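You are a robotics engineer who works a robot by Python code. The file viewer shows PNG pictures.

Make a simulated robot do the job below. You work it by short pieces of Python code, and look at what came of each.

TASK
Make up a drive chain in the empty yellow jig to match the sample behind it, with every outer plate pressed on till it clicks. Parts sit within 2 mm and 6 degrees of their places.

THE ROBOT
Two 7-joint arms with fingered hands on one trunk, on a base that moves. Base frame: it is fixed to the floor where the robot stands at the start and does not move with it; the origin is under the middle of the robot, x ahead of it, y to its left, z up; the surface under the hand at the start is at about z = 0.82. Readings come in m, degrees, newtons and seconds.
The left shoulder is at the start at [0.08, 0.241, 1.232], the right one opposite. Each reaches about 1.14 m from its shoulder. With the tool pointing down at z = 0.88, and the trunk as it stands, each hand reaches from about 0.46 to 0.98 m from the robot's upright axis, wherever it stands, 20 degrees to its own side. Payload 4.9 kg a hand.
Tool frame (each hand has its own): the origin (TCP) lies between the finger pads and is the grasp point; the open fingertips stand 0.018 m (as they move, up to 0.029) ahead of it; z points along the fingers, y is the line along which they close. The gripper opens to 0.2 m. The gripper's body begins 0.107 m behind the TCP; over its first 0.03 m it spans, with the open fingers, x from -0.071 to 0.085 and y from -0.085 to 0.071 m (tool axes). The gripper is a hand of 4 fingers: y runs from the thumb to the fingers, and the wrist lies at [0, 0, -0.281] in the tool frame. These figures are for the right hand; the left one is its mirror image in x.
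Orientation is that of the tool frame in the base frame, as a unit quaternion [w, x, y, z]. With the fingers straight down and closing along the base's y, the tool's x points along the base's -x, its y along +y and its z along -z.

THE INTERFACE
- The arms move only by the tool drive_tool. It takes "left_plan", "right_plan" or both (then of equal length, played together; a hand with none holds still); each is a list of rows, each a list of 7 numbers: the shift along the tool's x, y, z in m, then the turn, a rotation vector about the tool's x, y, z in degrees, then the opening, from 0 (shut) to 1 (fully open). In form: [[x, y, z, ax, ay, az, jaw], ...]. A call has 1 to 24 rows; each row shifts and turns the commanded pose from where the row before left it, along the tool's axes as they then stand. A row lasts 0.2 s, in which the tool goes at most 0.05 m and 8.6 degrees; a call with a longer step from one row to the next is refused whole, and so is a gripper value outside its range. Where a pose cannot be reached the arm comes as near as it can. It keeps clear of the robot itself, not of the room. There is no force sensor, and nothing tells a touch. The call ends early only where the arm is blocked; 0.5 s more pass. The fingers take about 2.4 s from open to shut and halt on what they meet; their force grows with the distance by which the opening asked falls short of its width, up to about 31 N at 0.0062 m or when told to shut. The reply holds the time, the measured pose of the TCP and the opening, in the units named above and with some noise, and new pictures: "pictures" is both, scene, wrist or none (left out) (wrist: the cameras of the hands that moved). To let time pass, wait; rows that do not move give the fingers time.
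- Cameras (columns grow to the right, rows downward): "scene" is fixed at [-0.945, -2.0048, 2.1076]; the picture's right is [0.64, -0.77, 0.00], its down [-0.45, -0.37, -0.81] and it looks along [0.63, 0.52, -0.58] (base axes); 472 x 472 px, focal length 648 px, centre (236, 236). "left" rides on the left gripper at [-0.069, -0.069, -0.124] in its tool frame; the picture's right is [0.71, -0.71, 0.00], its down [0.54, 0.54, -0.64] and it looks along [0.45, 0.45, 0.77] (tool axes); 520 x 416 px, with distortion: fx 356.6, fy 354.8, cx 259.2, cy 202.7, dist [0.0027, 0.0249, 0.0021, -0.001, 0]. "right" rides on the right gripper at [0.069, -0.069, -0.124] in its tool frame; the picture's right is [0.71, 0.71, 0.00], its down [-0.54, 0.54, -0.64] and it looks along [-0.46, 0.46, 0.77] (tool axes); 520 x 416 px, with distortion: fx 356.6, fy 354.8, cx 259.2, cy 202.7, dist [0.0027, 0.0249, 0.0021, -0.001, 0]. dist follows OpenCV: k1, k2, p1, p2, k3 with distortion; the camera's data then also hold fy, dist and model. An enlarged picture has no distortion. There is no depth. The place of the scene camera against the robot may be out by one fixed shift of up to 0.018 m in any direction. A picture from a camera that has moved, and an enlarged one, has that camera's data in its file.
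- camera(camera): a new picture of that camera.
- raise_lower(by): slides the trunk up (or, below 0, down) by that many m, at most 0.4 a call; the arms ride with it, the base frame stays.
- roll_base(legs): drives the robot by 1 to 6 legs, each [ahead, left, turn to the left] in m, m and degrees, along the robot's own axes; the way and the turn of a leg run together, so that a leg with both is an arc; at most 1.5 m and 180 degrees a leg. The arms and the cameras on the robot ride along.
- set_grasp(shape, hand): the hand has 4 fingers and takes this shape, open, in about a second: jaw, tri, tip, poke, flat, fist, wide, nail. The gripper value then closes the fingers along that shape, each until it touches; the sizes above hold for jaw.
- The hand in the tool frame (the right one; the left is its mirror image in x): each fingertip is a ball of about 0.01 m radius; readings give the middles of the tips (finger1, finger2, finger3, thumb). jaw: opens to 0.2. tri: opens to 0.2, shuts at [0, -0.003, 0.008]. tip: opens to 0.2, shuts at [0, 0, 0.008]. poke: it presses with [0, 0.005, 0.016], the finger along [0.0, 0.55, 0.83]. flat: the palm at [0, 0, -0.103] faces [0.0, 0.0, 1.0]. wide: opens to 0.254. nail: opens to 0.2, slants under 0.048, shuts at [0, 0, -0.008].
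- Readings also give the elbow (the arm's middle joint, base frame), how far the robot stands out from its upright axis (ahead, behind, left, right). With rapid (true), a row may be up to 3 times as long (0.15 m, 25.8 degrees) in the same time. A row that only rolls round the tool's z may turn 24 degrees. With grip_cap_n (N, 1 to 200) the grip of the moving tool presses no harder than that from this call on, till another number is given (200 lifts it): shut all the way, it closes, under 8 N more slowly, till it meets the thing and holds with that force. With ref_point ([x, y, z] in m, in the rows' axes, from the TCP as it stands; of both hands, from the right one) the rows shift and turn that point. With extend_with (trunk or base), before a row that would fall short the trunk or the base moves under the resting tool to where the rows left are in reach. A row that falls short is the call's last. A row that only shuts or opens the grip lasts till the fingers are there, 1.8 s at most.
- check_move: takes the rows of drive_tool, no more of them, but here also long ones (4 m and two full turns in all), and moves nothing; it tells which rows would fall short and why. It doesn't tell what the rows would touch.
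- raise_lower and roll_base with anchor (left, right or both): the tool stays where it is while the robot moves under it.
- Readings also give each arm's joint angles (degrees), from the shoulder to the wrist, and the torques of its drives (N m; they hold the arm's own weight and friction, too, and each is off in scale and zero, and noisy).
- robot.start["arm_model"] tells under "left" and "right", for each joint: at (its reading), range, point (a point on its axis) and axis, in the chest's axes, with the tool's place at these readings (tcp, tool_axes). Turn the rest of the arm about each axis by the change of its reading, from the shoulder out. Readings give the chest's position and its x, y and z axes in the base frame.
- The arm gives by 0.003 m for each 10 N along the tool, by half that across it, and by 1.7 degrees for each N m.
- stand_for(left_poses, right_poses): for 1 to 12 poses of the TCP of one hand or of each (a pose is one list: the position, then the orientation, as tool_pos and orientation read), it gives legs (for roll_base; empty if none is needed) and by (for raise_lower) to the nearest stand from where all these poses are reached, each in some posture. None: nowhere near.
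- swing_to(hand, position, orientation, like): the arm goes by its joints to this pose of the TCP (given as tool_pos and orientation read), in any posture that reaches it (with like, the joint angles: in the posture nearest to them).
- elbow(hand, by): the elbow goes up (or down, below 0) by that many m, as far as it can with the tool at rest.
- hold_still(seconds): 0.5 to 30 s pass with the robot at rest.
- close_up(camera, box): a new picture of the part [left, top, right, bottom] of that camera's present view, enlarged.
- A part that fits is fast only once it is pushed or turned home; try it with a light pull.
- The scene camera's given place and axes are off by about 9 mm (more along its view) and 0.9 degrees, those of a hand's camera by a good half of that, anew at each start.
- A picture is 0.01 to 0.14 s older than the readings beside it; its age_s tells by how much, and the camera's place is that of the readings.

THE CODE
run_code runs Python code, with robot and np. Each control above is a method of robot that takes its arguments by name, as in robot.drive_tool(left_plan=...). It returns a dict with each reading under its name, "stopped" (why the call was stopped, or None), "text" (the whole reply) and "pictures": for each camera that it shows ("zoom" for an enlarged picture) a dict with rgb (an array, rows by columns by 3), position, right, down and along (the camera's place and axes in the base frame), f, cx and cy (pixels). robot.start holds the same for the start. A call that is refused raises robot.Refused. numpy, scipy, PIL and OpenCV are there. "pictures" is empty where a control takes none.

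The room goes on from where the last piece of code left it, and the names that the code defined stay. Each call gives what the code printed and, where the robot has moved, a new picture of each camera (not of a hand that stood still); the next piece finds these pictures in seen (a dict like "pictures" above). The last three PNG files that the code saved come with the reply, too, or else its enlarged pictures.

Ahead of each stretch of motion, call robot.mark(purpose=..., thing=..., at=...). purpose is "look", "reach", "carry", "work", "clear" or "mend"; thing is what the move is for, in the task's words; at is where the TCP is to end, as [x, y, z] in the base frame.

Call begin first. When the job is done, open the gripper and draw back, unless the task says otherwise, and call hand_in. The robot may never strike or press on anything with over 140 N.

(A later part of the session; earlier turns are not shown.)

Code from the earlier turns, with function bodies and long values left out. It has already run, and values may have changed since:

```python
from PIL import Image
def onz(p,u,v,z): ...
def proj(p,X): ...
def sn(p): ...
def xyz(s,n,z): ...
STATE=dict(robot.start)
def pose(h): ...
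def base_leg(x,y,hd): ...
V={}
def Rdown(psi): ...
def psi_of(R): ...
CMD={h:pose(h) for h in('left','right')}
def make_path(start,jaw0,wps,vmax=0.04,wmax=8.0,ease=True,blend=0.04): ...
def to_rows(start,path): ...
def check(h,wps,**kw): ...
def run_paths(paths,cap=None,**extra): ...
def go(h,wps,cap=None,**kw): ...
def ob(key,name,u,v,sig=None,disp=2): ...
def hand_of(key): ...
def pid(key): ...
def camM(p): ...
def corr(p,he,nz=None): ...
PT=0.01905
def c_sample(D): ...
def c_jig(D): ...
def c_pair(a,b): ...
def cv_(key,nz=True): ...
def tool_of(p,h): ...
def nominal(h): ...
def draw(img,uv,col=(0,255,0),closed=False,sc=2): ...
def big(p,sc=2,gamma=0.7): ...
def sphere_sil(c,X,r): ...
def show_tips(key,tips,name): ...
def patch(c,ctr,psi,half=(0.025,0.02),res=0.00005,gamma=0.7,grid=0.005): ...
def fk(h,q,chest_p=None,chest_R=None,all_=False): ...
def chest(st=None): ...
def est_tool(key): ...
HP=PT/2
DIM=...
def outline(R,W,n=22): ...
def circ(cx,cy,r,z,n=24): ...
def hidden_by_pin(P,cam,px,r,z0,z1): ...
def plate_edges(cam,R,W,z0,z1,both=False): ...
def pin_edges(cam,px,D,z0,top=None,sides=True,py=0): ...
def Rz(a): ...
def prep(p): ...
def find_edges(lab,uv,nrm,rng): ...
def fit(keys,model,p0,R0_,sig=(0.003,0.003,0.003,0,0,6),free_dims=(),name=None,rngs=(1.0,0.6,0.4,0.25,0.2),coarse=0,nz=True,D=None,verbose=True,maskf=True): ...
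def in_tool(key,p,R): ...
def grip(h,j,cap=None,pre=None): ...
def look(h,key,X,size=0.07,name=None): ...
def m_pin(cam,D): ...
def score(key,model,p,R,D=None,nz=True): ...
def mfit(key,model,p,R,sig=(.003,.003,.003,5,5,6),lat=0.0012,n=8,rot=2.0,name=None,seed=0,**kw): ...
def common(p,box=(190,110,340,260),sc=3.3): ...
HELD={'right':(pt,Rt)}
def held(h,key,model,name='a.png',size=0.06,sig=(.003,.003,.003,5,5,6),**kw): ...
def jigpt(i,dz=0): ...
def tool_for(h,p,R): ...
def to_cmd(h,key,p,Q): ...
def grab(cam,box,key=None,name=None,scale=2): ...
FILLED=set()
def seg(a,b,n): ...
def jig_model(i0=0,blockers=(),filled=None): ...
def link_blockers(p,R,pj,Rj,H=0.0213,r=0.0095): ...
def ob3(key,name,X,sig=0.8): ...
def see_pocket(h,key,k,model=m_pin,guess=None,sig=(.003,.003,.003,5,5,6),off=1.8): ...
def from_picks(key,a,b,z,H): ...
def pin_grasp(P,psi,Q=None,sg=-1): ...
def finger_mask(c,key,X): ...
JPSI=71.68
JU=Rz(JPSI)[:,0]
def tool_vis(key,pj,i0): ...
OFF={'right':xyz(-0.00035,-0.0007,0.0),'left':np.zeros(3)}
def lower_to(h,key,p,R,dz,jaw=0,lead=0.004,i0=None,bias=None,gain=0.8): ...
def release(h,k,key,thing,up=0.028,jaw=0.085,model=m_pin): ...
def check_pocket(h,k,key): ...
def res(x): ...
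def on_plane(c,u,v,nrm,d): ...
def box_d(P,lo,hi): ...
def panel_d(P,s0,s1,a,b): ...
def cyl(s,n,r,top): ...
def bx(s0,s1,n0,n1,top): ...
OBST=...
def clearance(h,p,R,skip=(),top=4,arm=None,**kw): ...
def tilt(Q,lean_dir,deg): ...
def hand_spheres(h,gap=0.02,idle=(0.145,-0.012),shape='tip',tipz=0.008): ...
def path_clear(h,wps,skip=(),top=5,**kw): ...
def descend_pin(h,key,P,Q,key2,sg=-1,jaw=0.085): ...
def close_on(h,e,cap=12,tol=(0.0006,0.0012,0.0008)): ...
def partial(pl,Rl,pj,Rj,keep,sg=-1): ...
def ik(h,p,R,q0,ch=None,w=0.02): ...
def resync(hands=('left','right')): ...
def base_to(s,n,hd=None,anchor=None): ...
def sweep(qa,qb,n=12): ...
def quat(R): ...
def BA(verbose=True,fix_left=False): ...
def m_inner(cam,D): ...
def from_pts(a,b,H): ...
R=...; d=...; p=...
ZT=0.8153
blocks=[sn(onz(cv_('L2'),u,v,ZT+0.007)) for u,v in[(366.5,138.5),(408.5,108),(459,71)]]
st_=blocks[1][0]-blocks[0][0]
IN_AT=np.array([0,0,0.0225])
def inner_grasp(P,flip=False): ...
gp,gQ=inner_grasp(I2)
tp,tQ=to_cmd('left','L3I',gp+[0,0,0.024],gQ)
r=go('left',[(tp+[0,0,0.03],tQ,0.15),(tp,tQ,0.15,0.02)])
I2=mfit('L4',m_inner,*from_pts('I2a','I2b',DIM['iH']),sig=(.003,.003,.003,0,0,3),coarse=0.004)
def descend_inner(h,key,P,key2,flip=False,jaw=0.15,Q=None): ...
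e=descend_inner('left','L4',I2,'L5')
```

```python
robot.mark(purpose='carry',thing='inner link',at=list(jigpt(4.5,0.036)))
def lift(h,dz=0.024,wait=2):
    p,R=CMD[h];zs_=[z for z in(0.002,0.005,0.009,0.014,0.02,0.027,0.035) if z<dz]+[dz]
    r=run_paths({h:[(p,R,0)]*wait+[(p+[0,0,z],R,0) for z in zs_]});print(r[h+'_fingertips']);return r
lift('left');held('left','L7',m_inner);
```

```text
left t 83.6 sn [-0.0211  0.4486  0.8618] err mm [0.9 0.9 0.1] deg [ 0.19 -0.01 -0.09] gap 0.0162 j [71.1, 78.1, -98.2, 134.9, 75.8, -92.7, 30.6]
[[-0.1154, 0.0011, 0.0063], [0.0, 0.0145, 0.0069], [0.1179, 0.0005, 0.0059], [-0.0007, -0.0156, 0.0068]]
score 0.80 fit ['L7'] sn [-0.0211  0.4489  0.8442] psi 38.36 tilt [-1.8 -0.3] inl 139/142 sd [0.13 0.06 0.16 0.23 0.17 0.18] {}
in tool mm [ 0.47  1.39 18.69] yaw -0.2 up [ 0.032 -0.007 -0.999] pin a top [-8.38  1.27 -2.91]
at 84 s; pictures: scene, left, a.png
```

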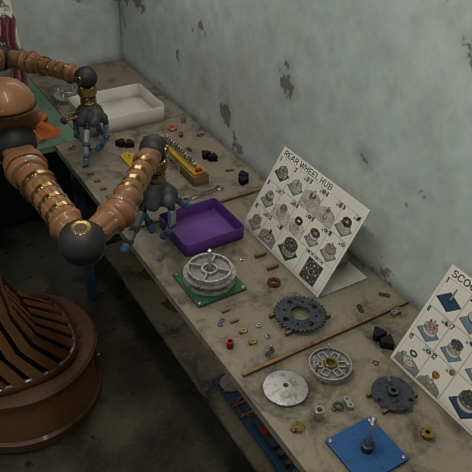

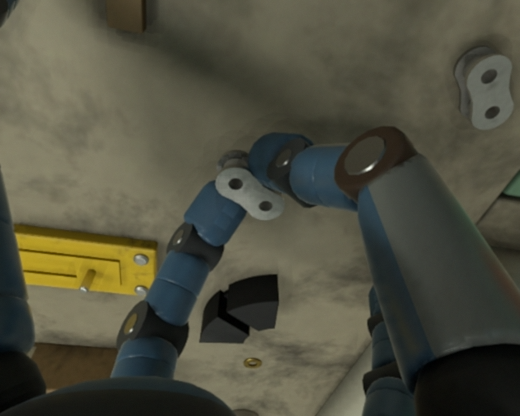

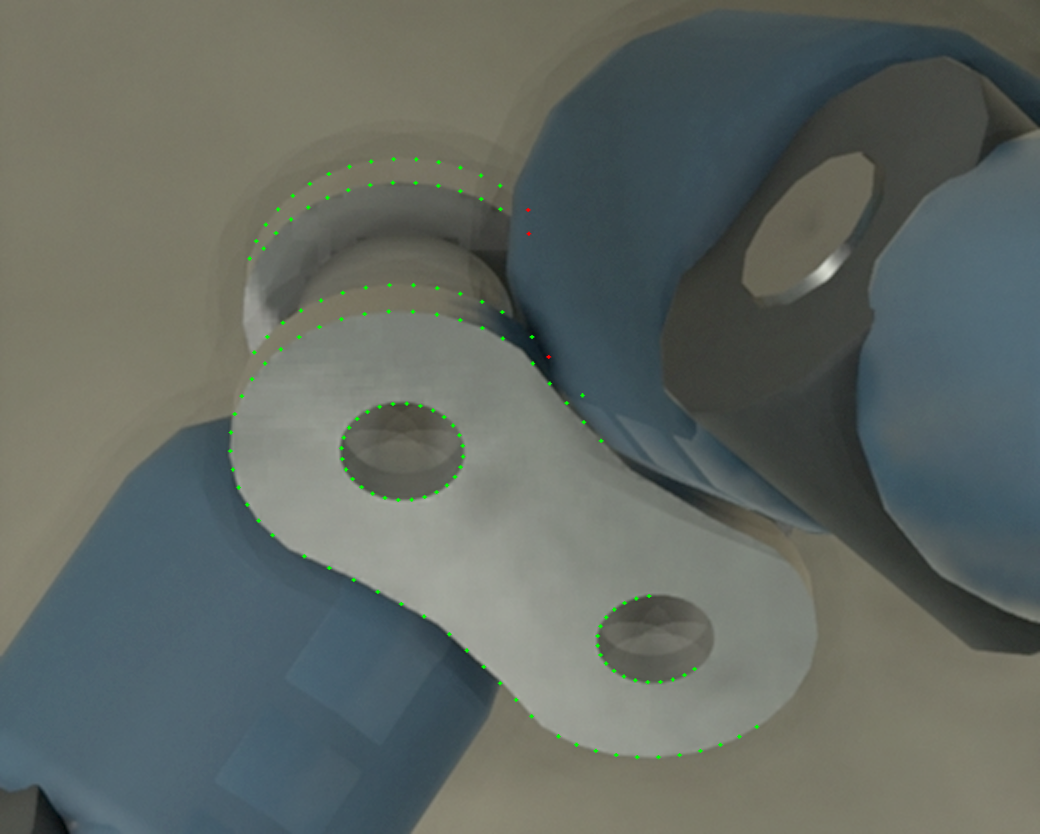

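```python
PINH=DIM['H'];ZS=0.0024   # inner links lie on the pin links' plates
def pin_top_model(H,z0):
    def m(cam,D):
        p,t=pin_edges(cam,0,D,z0,top=H);return p,t,np.ones(len(p),bool)
    return m
def held_blockers(h,key,pj,Rj,kind):
    pt,Rt=HELD[h];t,Q=est_tool(key);p,R=t+Q@pt,Q@Rt
    if kind=='inner': L=[(x,z,0.0098) for x in(-HP,0,HP) for z in(0.003,0.011)]
    elif kind=='plate': L=[(x,0.001,0.0085) for x in(-HP,0,HP)]
    else: return []
    return [(Rj.T@(p+R@[x,0,z]-pj),r) for x,z,r in L]
def blocked(c,X,bl):
    m=np.zeros(len(X),bool)
    for C,r in bl:
        dv=X-c;L=np.linalg.norm(dv,axis=1);dv=dv/L[:,None];s=dv@(C-c);m|=(np.linalg.norm(c+s[:,None]*dv-C,axis=1)<r)&(s<L)
    return m
INNER=set();PLATES=set();PINOFF={}
def see_pins(h,key,i0,idx,kind='inner',guess=None,name='b.png',size=0.11):
    pg=guess[0] if guess else jigpt(i0);Rg=Rz(JPSI)
    sg=np.sign((V[key]['position']-pg)@JU);look(h,key+'k',pg+JU*sg*PT*1.2+[0,0,0.008],size)
    bl=held_blockers(h,key,pg,Rg,kind)
    chain=[(np.array([(i-i0)*PT,0,z]),0.0042) for k in FILLED for i in(2*k-1,2*k) for z in(0.006,0.012,0.018)]
    chain+=[(np.array([(2*j+x-i0)*PT,0,z]),0.0102) for j in INNER for x in(0,0.5,1) for z in(0.006,0.013)]
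    mj=jig_model(i0,bl+chain);best=None
    for dz in(0,-0.0015,0.0015):
        q=fit([key+'k',key],mj,pg+[0,0,dz],Rg,sig=(.002,.003,.003,0,0,1),coarse=0.003,verbose=False);sc=score(key+'k',mj,*q)+score(key,mj,*q)
        if best is None or sc>best[0]: best=(sc,q)
    pj,Rj=fit([key,key+'k'],mj,*best[1],sig=(.002,.003,.003,0,0,1),rngs=(0.3,0.25,0.2),name=name)
    im=np.array(Image.open(name));out={}
    for i in idx:
        H=DIM['eH'] if i in(0,13) else PINH;z0=0.0175 if (i//2) in INNER else 0.012
        g=pj+Rj@[(i-i0)*PT,0,0];bw=[(pj+Rj@C-g,r) for C,r in held_blockers(h,key,pj,Rj,kind)]
        def m(cam,D):
            p,t=pin_edges(cam,0,D,min(z0,H-0.002),top=H);return p,t,~blocked(cam,p,bw)
        res=[]
        for k in(key,key+'k'):
            c=cv_(k);top=(g+[0,0,H])[None];u,v=proj(c,top)[0]
            if not(15<u<505 and 15<v<402) or finger_mask(c,k,top)[0] or blocked(c['position']-g,top-g,bw)[0]: continue
            q=fit(k,m,g,np.eye(3),sig=(.002,.002,0,0,0,0),coarse=0.002,verbose=False,rngs=(0.5,0.3,0.2));res.append((score(k,m,*q),q[0],k));break
        if res:
            sc,p,k=res[0];out[i]=p;o=Rj.T@(p-g);print(' pin',i,'off',np.round(o[:2]*1e3,2),'score %.2f'%sc,k)
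            P,_,_=circ(p[0],p[1],DIM['rt'],p[2]+H,24);draw(im,proj(cv_(key+'k'),P),(255,0,255),True)
    Image.fromarray(im).save(name)
    return pj,Rj,out
DIM['eH']=0.0180
tp,tQ=to_cmd('left','L7',*tool_for('left',jigpt(2.5,PINH+0.016),Rz(JPSI)));print(sn(tp),psi_of(tQ))
robot.mark(purpose='carry',thing='inner link',at=list(tp-[0,0,0.025]))
p,R=CMD['left'];top=tp[2]+0.012
wps=[(np.r_[p[:2]+0.12*(tp-p)[:2],top],R,0,0.03),(np.r_[tp[:2]-0.1*(tp-p)[:2],top],tQ,0),(tp,tQ,0,0.02)]
print(path_clear('left',wps,idle=(0.115,0.006)),check('left',wps))
r=go('left',wps,cap=5);print(r['left_fingertips'])
pl,Rl=held('left','L8',m_inner,size=0.075)
pj,Rj,pins=see_pins('left','L8',2.5,range(0,7))
print(np.round(Rj.T@(pl-pj)*1e3,2))
```

```text
[-0.3137611   0.55883058  0.87953413] 71.42643381884217
11 rows; jig pins 13 block1 31 jig 32 rubber0 37 block0 41 every row is in reach
left fingertips at the last pose, as now bent (base frame): [[0.395, -0.582, 0.871], [0.446, -0.478, 0.874], [0.469, -0.361, 0.878], [0.418, -0.468, 0.873]]
left t 86.2 sn [-0.3125  0.5588  0.8809] err mm [0.4 1.2 1.4] deg [0.27 0.08 0.18] gap 0.0153 j [25.2, 76.5, -88.0, 108.4, 77.8, -97.8, 82.1]
[[-0.1195, -0.0003, 0.0049], [-0.0008, 0.0163, 0.0069], [0.12, -0.0001, 0.0039], [-0.0003, -0.016, 0.0073]]
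score 0.83 fit ['L8'] sn [-0.3127  0.5593  0.8611] psi 71.86 tilt [-0.2  1.4] inl 141/146 sd [0.16 0.1  0.2  0.23 0.26 0.19] {}
in tool mm [ 0.47  1.43 19.34] yaw -0.4 up [ 0.035  0.013 -0.999] pin a top [-8.3   1.77 -2.29]
fit ['L8', 'L8k'] sn [-0.3106  0.5586  0.8254] psi 71.87 tilt [0. 0.] inl 70/76 sd [0.24 0.05 0.54 0.11] {}
 pin 0 off [ 0.01 -0.05] score 0.78 L8k
 pin 1 off [-0.52  0.05] score 0.62 L8k
[-2.1  -0.7  35.69]
at 86 s; pictures: scene, left, a.png, b.png
```

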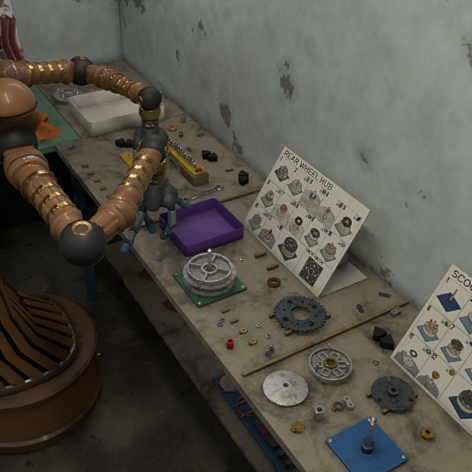

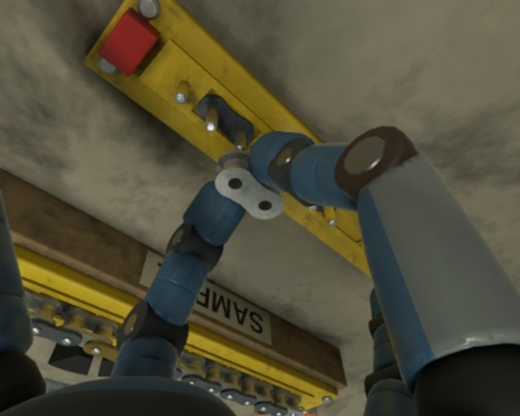

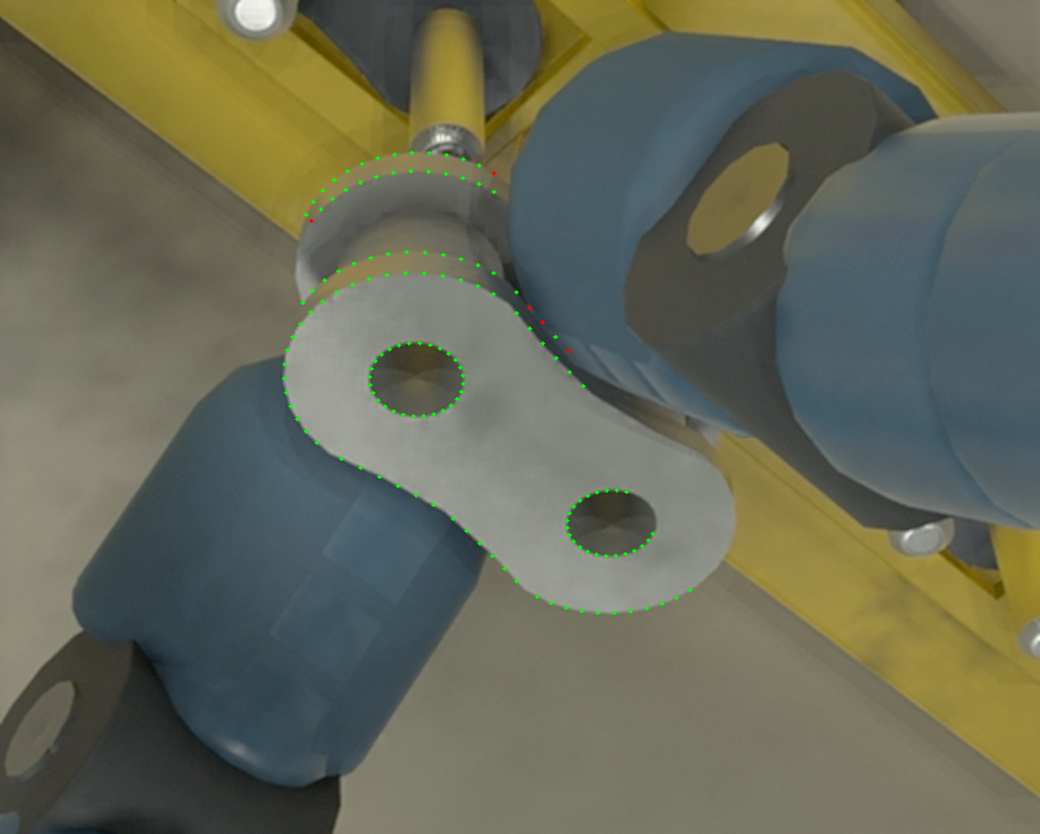

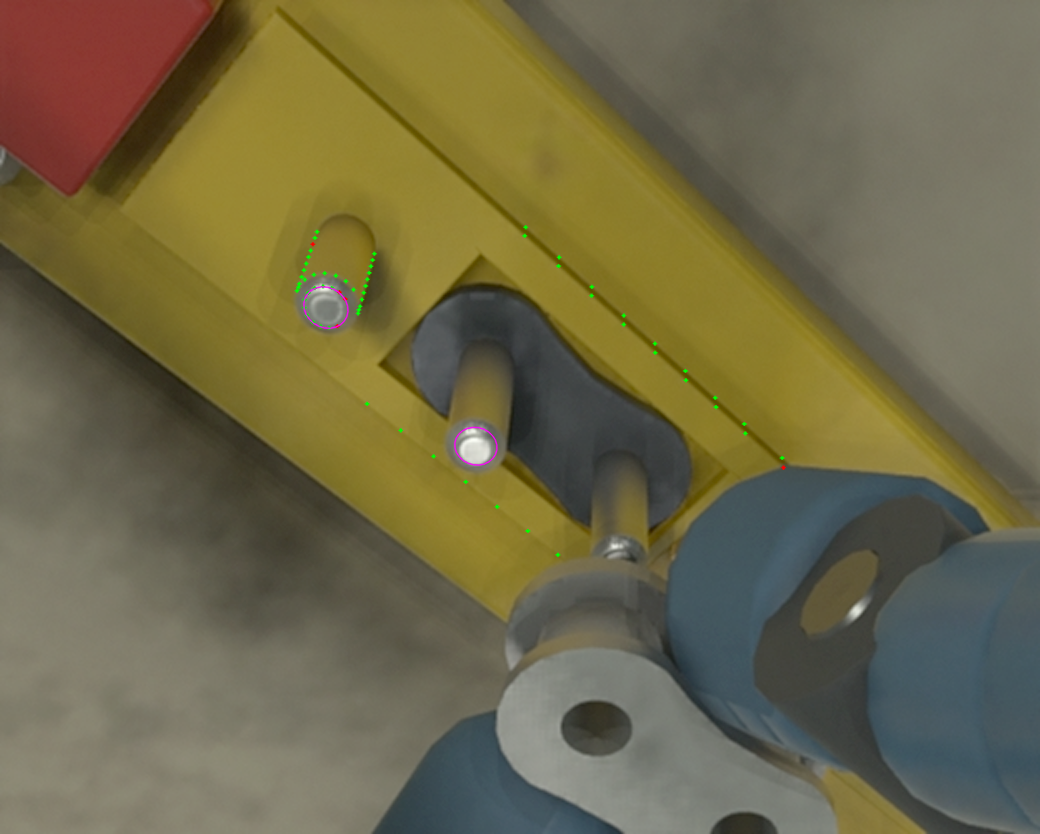

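```python
_jig_model=jig_model
def jig_model(i0=0,blockers=(),filled=None):
    base=_jig_model(i0,(),filled)
    def m(cam,D):
        P,T,ok=base(cam,D);Ps=[P];Ts=[T];Ok=[ok];d=D['pd'];w=D['sw'];o=-i0*PT;e=0.0181
        def add(a,b,n,v=True): p,t=seg(a,b,n);Ps.append(p);Ts.append(t);Ok.append(np.full(n,v))
        fl=FILLED if filled is None else filled
        for x0,x1,sg in((o-e,o+0.5*PT,-1),(o+13*PT+e,o+12.5*PT,1)):
            add([x0,-w,d],[x0,w,d],10)
            for y in(-w,w):
                add([x0,y,d],[x1,y,d],7);v=cam-[x0,y,0];add([x0,y,0],[x1,y,0],7,v[1]*np.sign(y)/v[2]*d>0.0003)
        for k in fl:   # rims of filled pockets, near their corners
            c=(2*k-0.5-i0)*PT;l,pw=D['pl'],D['pw']
            for sx in(-1,1):
                for sy in(-1,1):
                    add([c+sx*l,sy*pw,d],[c+sx*(l-0.004),sy*pw,d],3);add([c+sx*l,sy*pw,d],[c+sx*l,sy*(pw-0.004),d],3)
        P=np.vstack(Ps);ok=np.concatenate(Ok)&~blocked(cam,P,blockers)
        return P,np.vstack(Ts),ok
    return m
LOFF={1:np.array([-0.00052,0.0,0]),2:np.array([-0.00054,0.0001,0]),3:np.array([0.0002,0.00037,0])}
pj,Rj,pins=see_pins('left','L8',2.5,range(0,7))
bl=held_blockers('left','L8',jigpt(1.5),Rz(JPSI),'inner')
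def m_pin_b(bl):
    def m(cam,D):
        P,T,ok=m_pin(cam,D);return P,T,ok&~blocked(cam,P,bl)
    return m
p1,R1_=mfit('L8k',m_pin_b(bl),pj-PT*JU,Rj,sig=(.002,.002,.002,0,0,2),name='c.png')
print('link 1 in jig',np.round(Rj.T@(p1-pj+PT*JU)*1e3,2),'held',np.round(Rj.T@(pl-pj)*1e3,2))
```

```text
fit ['L8', 'L8k'] sn [-0.3106  0.5586  0.8255] psi 71.87 tilt [0. 0.] inl 122/134 sd [0.12 0.03 0.24 0.07] {}
 pin 0 off [-0.   -0.02] score 0.79 L8k
 pin 1 off [-0.56  0.1 ] score 0.62 L8k
score 0.70 fit ['L8k'] sn [-0.33    0.5588  0.8257] psi 72.53 tilt [0. 0.] inl 134/157 sd [0.21 0.08 0.47 0.22] {}
link 1 in jig [-0.37 -0.15  0.2 ] held [-2.1  -0.71 35.63]
at 86 s; pictures: b.png, c.png
```

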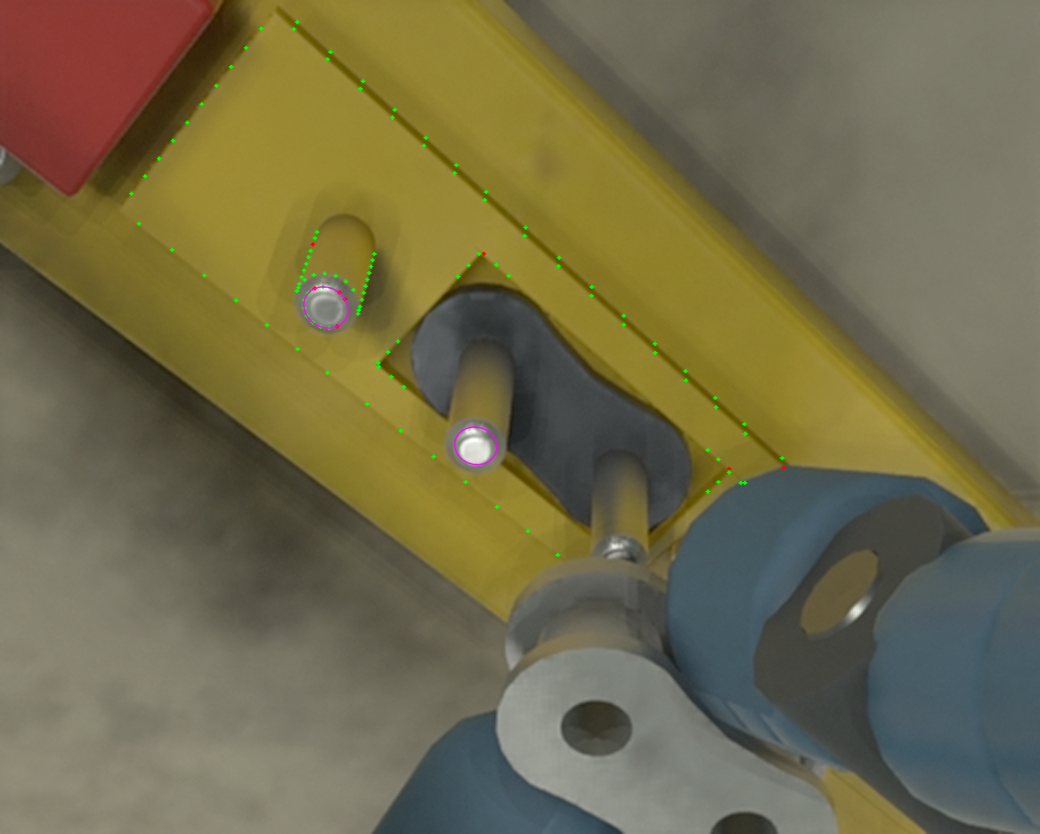

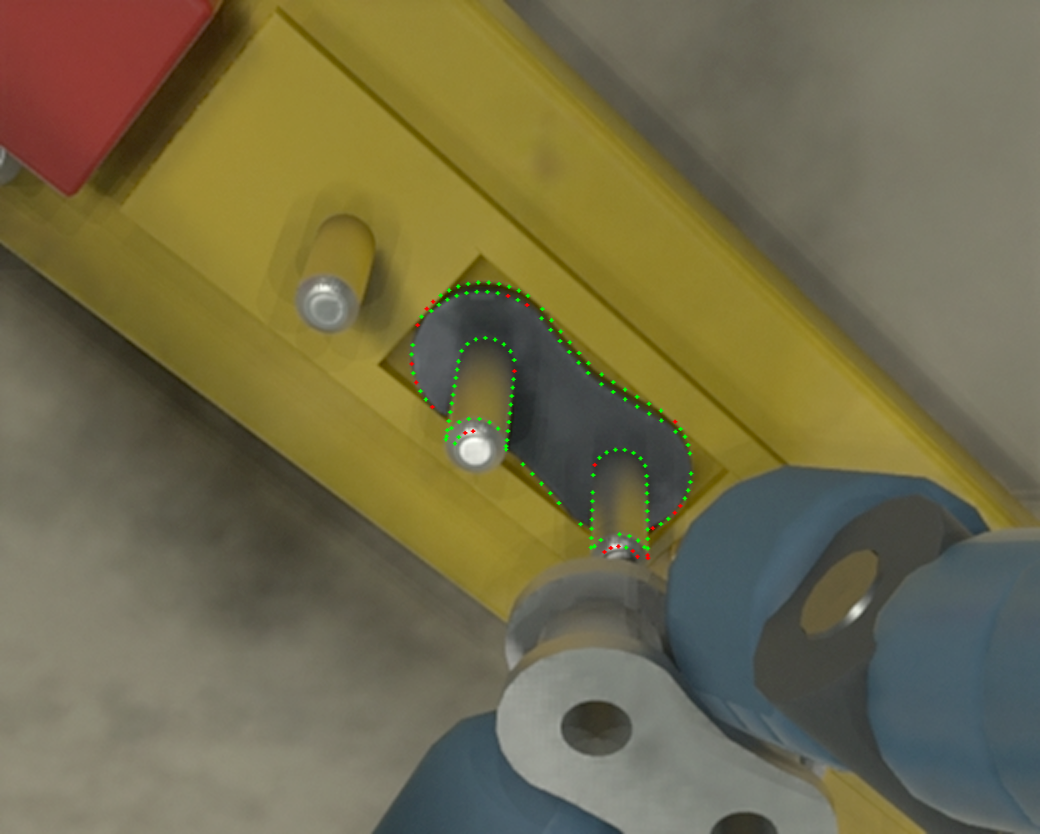

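```python
toff=np.array([-0.00045,0.0,0])
r=lower_to('left','L8',pj+Rj@toff,Rj,PINH+0.0016,i0=None);print(r['left_fingertips'])
pl,Rl=held('left','L9',m_inner,size=0.065)
pj,Rj,pins=see_pins('left','L9',2.5,range(0,7),guess=(pj,Rj))
def report(pl,Rl,pj,Rj,toff,z=PINH): print('held minus target mm',np.round((Rj.T@(pl-pj)-toff-[0,0,z])*1e3,2),'yaw %.2f'%((psi_of(Rl)-psi_of(Rj)+90)%180-90))
report(pl,Rl,pj,Rj,toff);print('offset',np.round(sn(tool_vis('L9',pj,2.5)-CMD['left'][0])*1e3,2))
```

```text
left t 87.3 sn [-0.3133  0.5562  0.8683] err mm [-1.7 -0.6  1.5] deg [-0.15 -0.18  0.05] gap 0.0153 j [25.7, 76.4, -89.7, 109.8, 75.6, -96.3, 83.2]
[[-0.1204, -0.0004, 0.0042], [-0.0008, 0.0163, 0.0069], [0.12, -0.0001, 0.0039], [-0.0003, -0.016, 0.0073]]
score 0.84 fit ['L9'] sn [-0.3114  0.5573  0.8493] psi 71.88 tilt [-0.2 -0.3] inl 144/149 sd [0.14 0.08 0.16 0.19 0.21 0.18] {}
in tool mm [ 0.44  1.26 19.2 ] yaw -0.4 up [ 0.036  0.017 -0.999] pin a top [-8.32  1.68 -2.43]
fit ['L9', 'L9k'] sn [-0.3098  0.5577  0.8263] psi 71.93 tilt [0. 0.] inl 107/115 sd [0.18 0.03 0.33 0.07] {}
 pin 0 off [-0.02  0.03] score 0.81 L9k
 pin 1 off [-0.37 -0.34] score 0.67 L9
held minus target mm [-1.13  0.39  1.69] yaw -0.04
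offset [-1.67 -0.19  0.07]
at 87 s; pictures: scene, left, a.png, b.png
```

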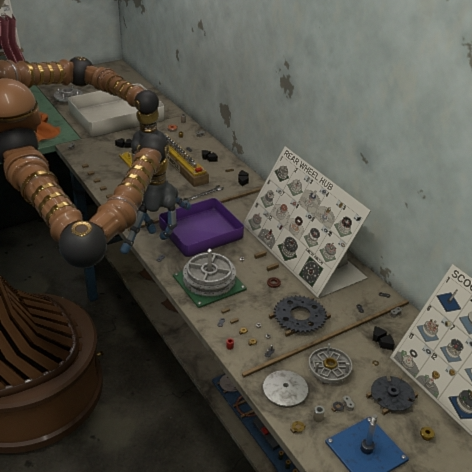

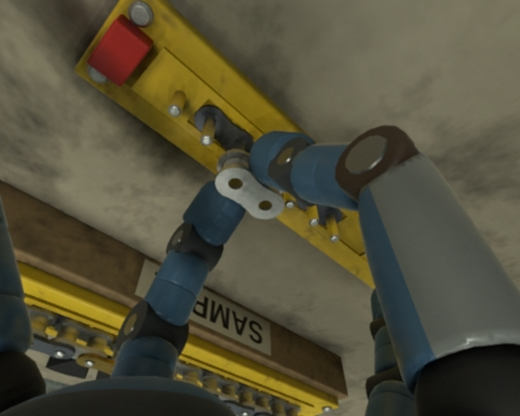

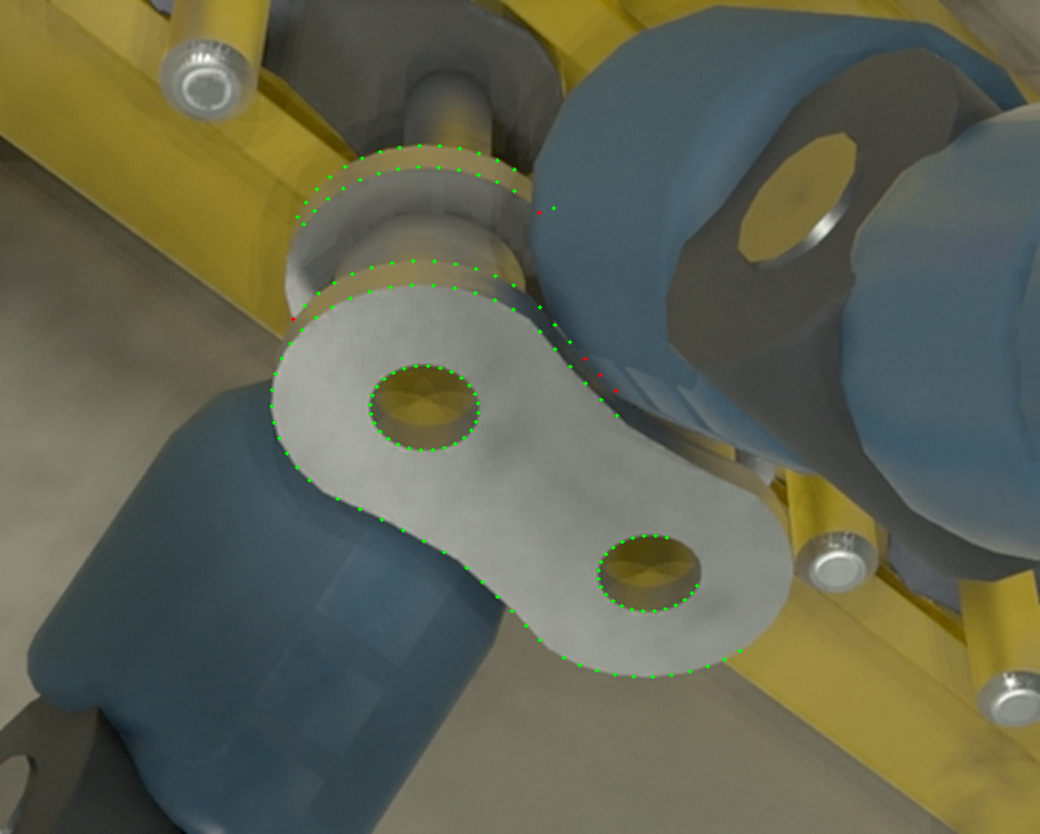

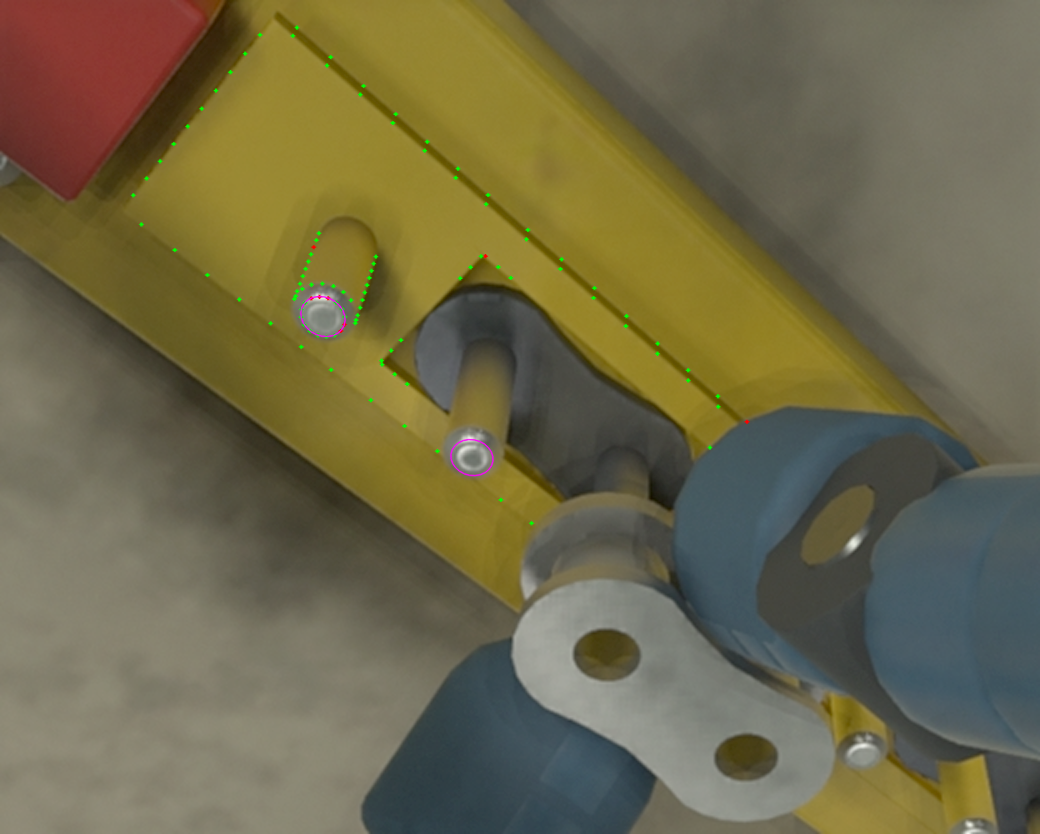

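```python
def top_fit(key,g,H,coarse=0.0015):
    def m(cam,D):
        p,t=pin_edges(cam,0,D,H-0.0045,top=H);return p,t,np.ones(len(p),bool)
    q=fit(key,m,g,np.eye(3),sig=(.002,.002,0,0,0,0),coarse=coarse,verbose=False,rngs=(0.4,0.25,0.2),maskf=False)
    c=cv_(key);P,T,_=m(c['position']-q[0],DIM);X=P+q[0];ppm=c['f']/np.linalg.norm(c['position']-g)/1000
    uv=proj(c,X);tv=proj(c,X+T*1e-4)-uv;tv/=np.linalg.norm(tv,axis=1)[:,None]
    off,w=find_edges(prep(V[key]),uv,np.c_[-tv[:,1],tv[:,0]],max(0.2*ppm,1.5))
    return q[0],float((w*np.exp(-0.5*(off/max(0.08*ppm,0.6))**2)).mean())
def flank(key,i0,pj,Rj,idx,name=None):
    out={};im=big(V[key])
    for i in idx:
        H=DIM['eH'] if i in(0,13) else PINH;g=pj+Rj@[(i-i0)*PT,0,0];u,v=proj(cv_(key),g+[0,0,H])[0]
        if not(10<u<510 and 10<v<407): continue
        p,sc=top_fit(key,g,H);print(' pin',i,np.round((Rj.T@(p-g))[:2]*1e3,2),'score %.2f'%sc)
        if sc>0.45: out[i]=Rj.T@(p-g);draw(im,proj(cv_(key),circ(p[0],p[1],DIM['rt'],p[2]+H,24)[0]),(255,0,255),True)
    if name: Image.fromarray(im).save(name)
    return out
o=flank('L9',2.5,pj,Rj,[1,4,5],'a.png')
c=cv_('L9')
for i,uv in((1,(206,89)),(4,(838,569)),(5,(1017,704))): print(i,np.round(Rj.T@(onz(c,uv[0]/2,uv[1]/2,pj[2]+PINH)-pj)*1e3-[(i-2.5)*19.05,0,0],2))
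```

```text
pin 1 [-0.21 -0.61] score 0.59
 pin 4 [-0.45  0.01] score 0.64
 pin 5 [0.43 0.22] score 0.41
1 [-0.4  -0.38 21.31]
4 [-0.61  0.17 21.31]
5 [-1.000e-02  4.300e-01  2.131e+01]
at 87 s; pictures: a.png
```

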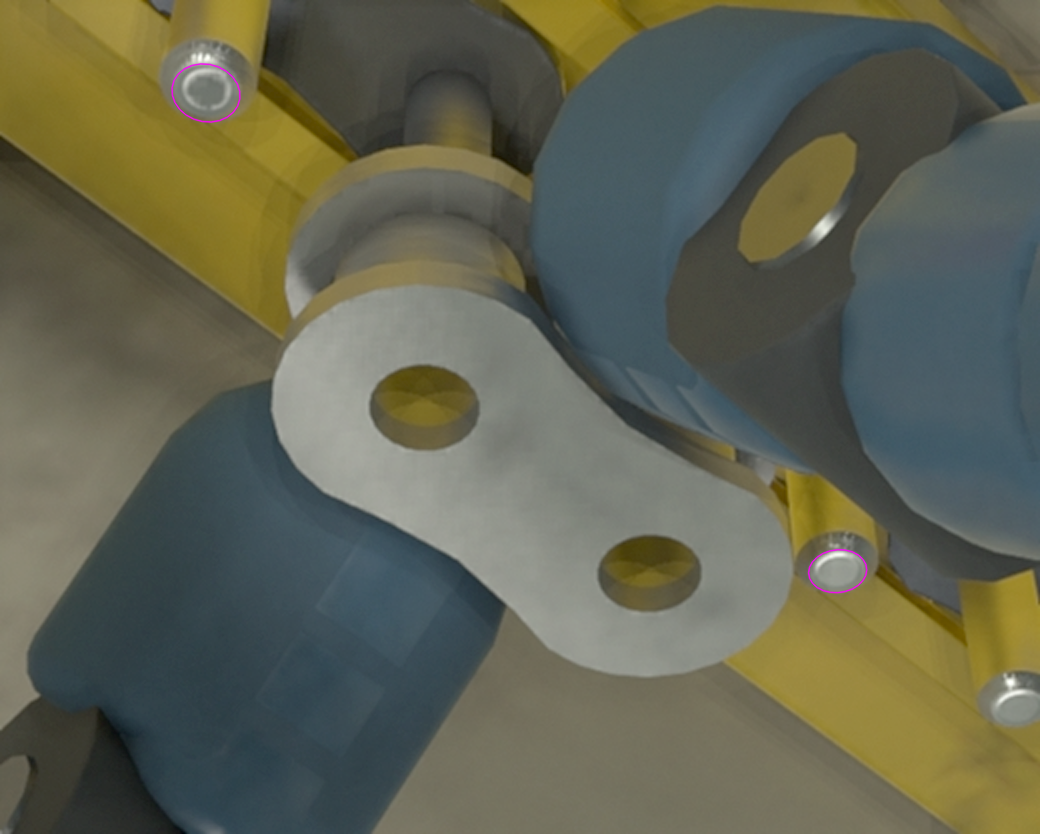

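```python
OFF['left']=xyz(-0.0013,0,0)
toff=np.array([-0.0005,-0.00005,0])
r=lower_to('left','L9',pj+Rj@toff,Rj,PINH-0.003,i0=2.5,lead=0.0047,gain=0.6)
pl,Rl=held('left','L10',m_inner,size=0.07)
pj,Rj,pins=see_pins('left','L10',2.5,[],guess=(pj,Rj));flank('L10',2.5,pj,Rj,[1,4,5])
report(pl,Rl,pj,Rj,toff);print('offset',np.round(sn(tool_vis('L10',pj,2.5)-CMD['left'][0])*1e3,2))
```

```text
offset [-1.17 -0.24  0.07]
left t 88.5 sn [-0.3111  0.5578  0.8632] err mm [-0.2  0.1  1.1] deg [ 0.07 -0.03  0.02] gap 0.0153 j [25.6, 76.1, -90.0, 109.1, 75.6, -96.3, 82.8]
score 0.84 fit ['L10'] sn [-0.3109  0.5592  0.8438] psi 71.85 tilt [0.1 0.1] inl 141/146 sd [0.15 0.08 0.17 0.19 0.24 0.18] {}
in tool mm [ 0.43  1.24 19.15] yaw -0.3 up [ 0.035  0.017 -0.999] pin a top [-8.34  1.66 -2.48]
fit ['L10', 'L10k'] sn [-0.3103  0.5593  0.8258] psi 71.92 tilt [0. 0.] inl 111/117 sd [0.17 0.03 0.31 0.06] {}
 pin 1 [-0.33 -0.58] score 0.55
 pin 4 [-0.42 -0.01] score 0.68
 pin 5 [0.42 0.28] score 0.77
held minus target mm [-0.09  0.08 -3.35] yaw -0.07
offset [-1.87 -0.08 -0.38]
at 89 s; pictures: scene, left, a.png, b.png
```

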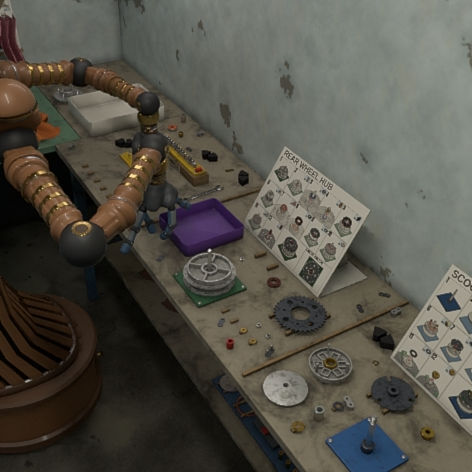

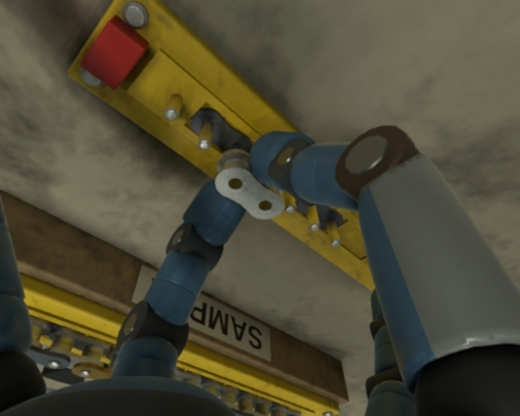

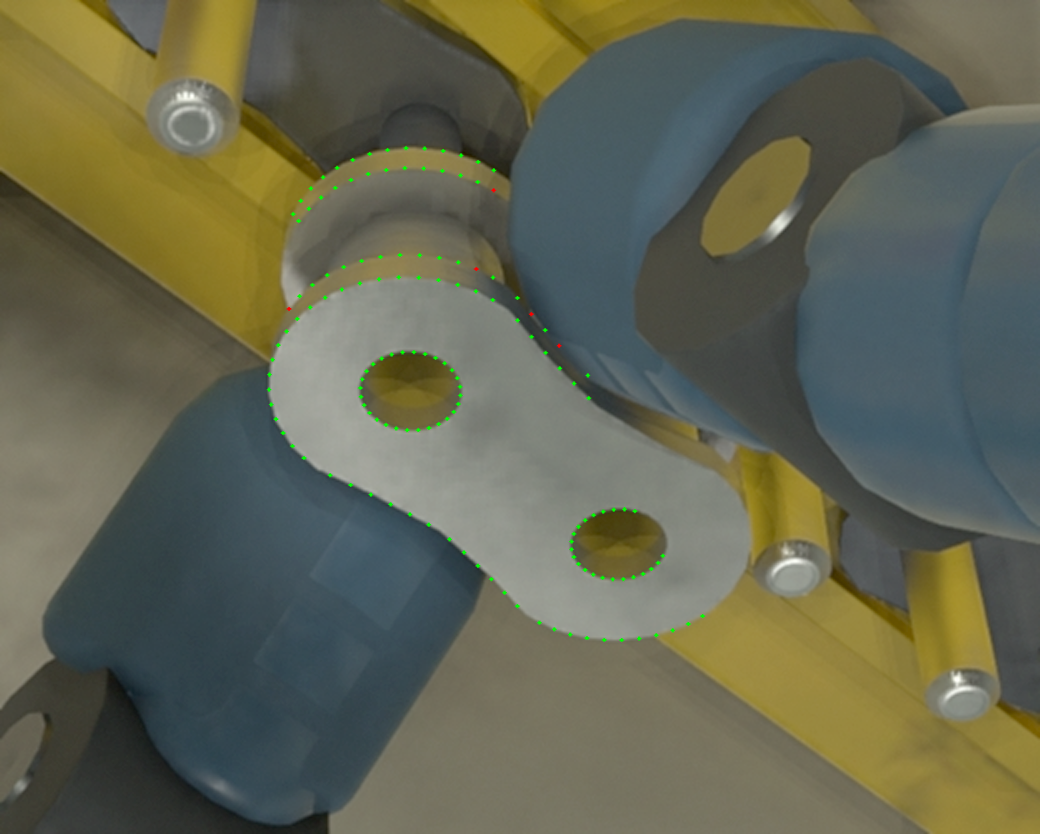

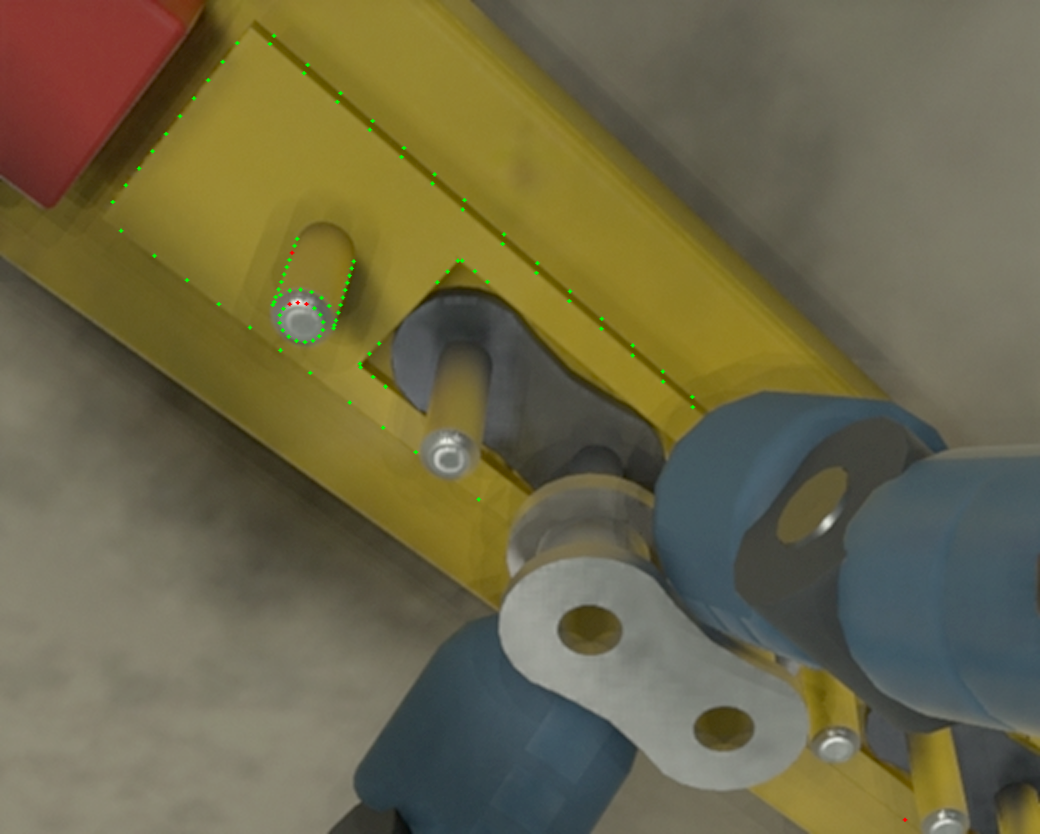

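```python
p,R=CMD['left']
r=go('left',[(p-[0,0,0.0128],R,0,0.004)])
pl,Rl=held('left','L11',m_inner,size=0.07,name='c.png');print('height over floor',(pl[2]-pj[2])*1e3)
def release(h,thing,up=0.028,jaw=0.14):
    robot.mark(purpose='clear',thing=thing,at=list(CMD[h][0]+[0,0,up]))
    p,R=CMD[h]
    return run_paths({h:[(p,R,jaw)]+make_path((p,R),jaw,[(p+[0,0,up],R,jaw,0.014)])})
def check_inner(h,j,key):
    INNER.add(j);i0=2*j+0.5
    look(h,key,jigpt(i0,0.012),0.075)
    pl,Rl=mfit(key,m_inner,jigpt(i0,ZS),Rz(JPSI),name='a.png',coarse=0.004)
    HELD[h]=in_tool(key,pl,Rl);pj,Rj,_=see_pins(h,key,i0,[],guess=(pl-[0,0,ZS],0))
    print('seated (0 is home)',np.round((Rj.T@(pl-pj)-[0,0,ZS])*1e3,2));return pj,Rj
if pl[2]-pj[2]<0.008:
    release('left','inner link',up=0.034);pj,Rj=check_inner('left',1,'L12')
```

```text
left t 89.8 sn [-0.3113  0.559   0.8496] err mm [ 0.8 -0.5  0.3] deg [ 0.07 -0.03  0.02] gap 0.0153 j [25.8, 75.2, -91.0, 108.7, 74.4, -95.7, 82.3]
score 0.70 fit ['L11'] sn [-0.3105  0.5597  0.8289] psi 71.94 tilt [0.2 0.2] inl 119/144 sd [0.15 0.08 0.18 0.21 0.24 0.21] {}
in tool mm [ 0.51  1.33 19.32] yaw -0.4 up [ 0.034  0.017 -0.999] pin a top [-8.29  1.74 -2.29]
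height over floor 3.1014863464374764
left t 92.1 sn [-0.3121  0.559   0.8837] err mm [ 0.6 -1.3  0.4] deg [ 0.07 -0.03  0.02] gap 0.028 j [25.5, 77.3, -88.4, 109.6, 77.2, -97.5, 83.1]
score 0.67 fit ['L12'] sn [-0.3091  0.5572  0.828 ] psi 71.52 tilt [0.2 0.1] inl 137/152 sd [0.14 0.1  0.25 0.24 0.21 0.2 ] {}
fit ['L12', 'L12k'] sn [-0.3093  0.5568  0.826 ] psi 72.12 tilt [0. 0.] inl 142/154 sd [0.13 0.03 0.29 0.06] {}
seated (0 is home) [ 0.16 -0.4  -0.37]
at 92 s; pictures: scene, left, c.png, a.png, b.png
```

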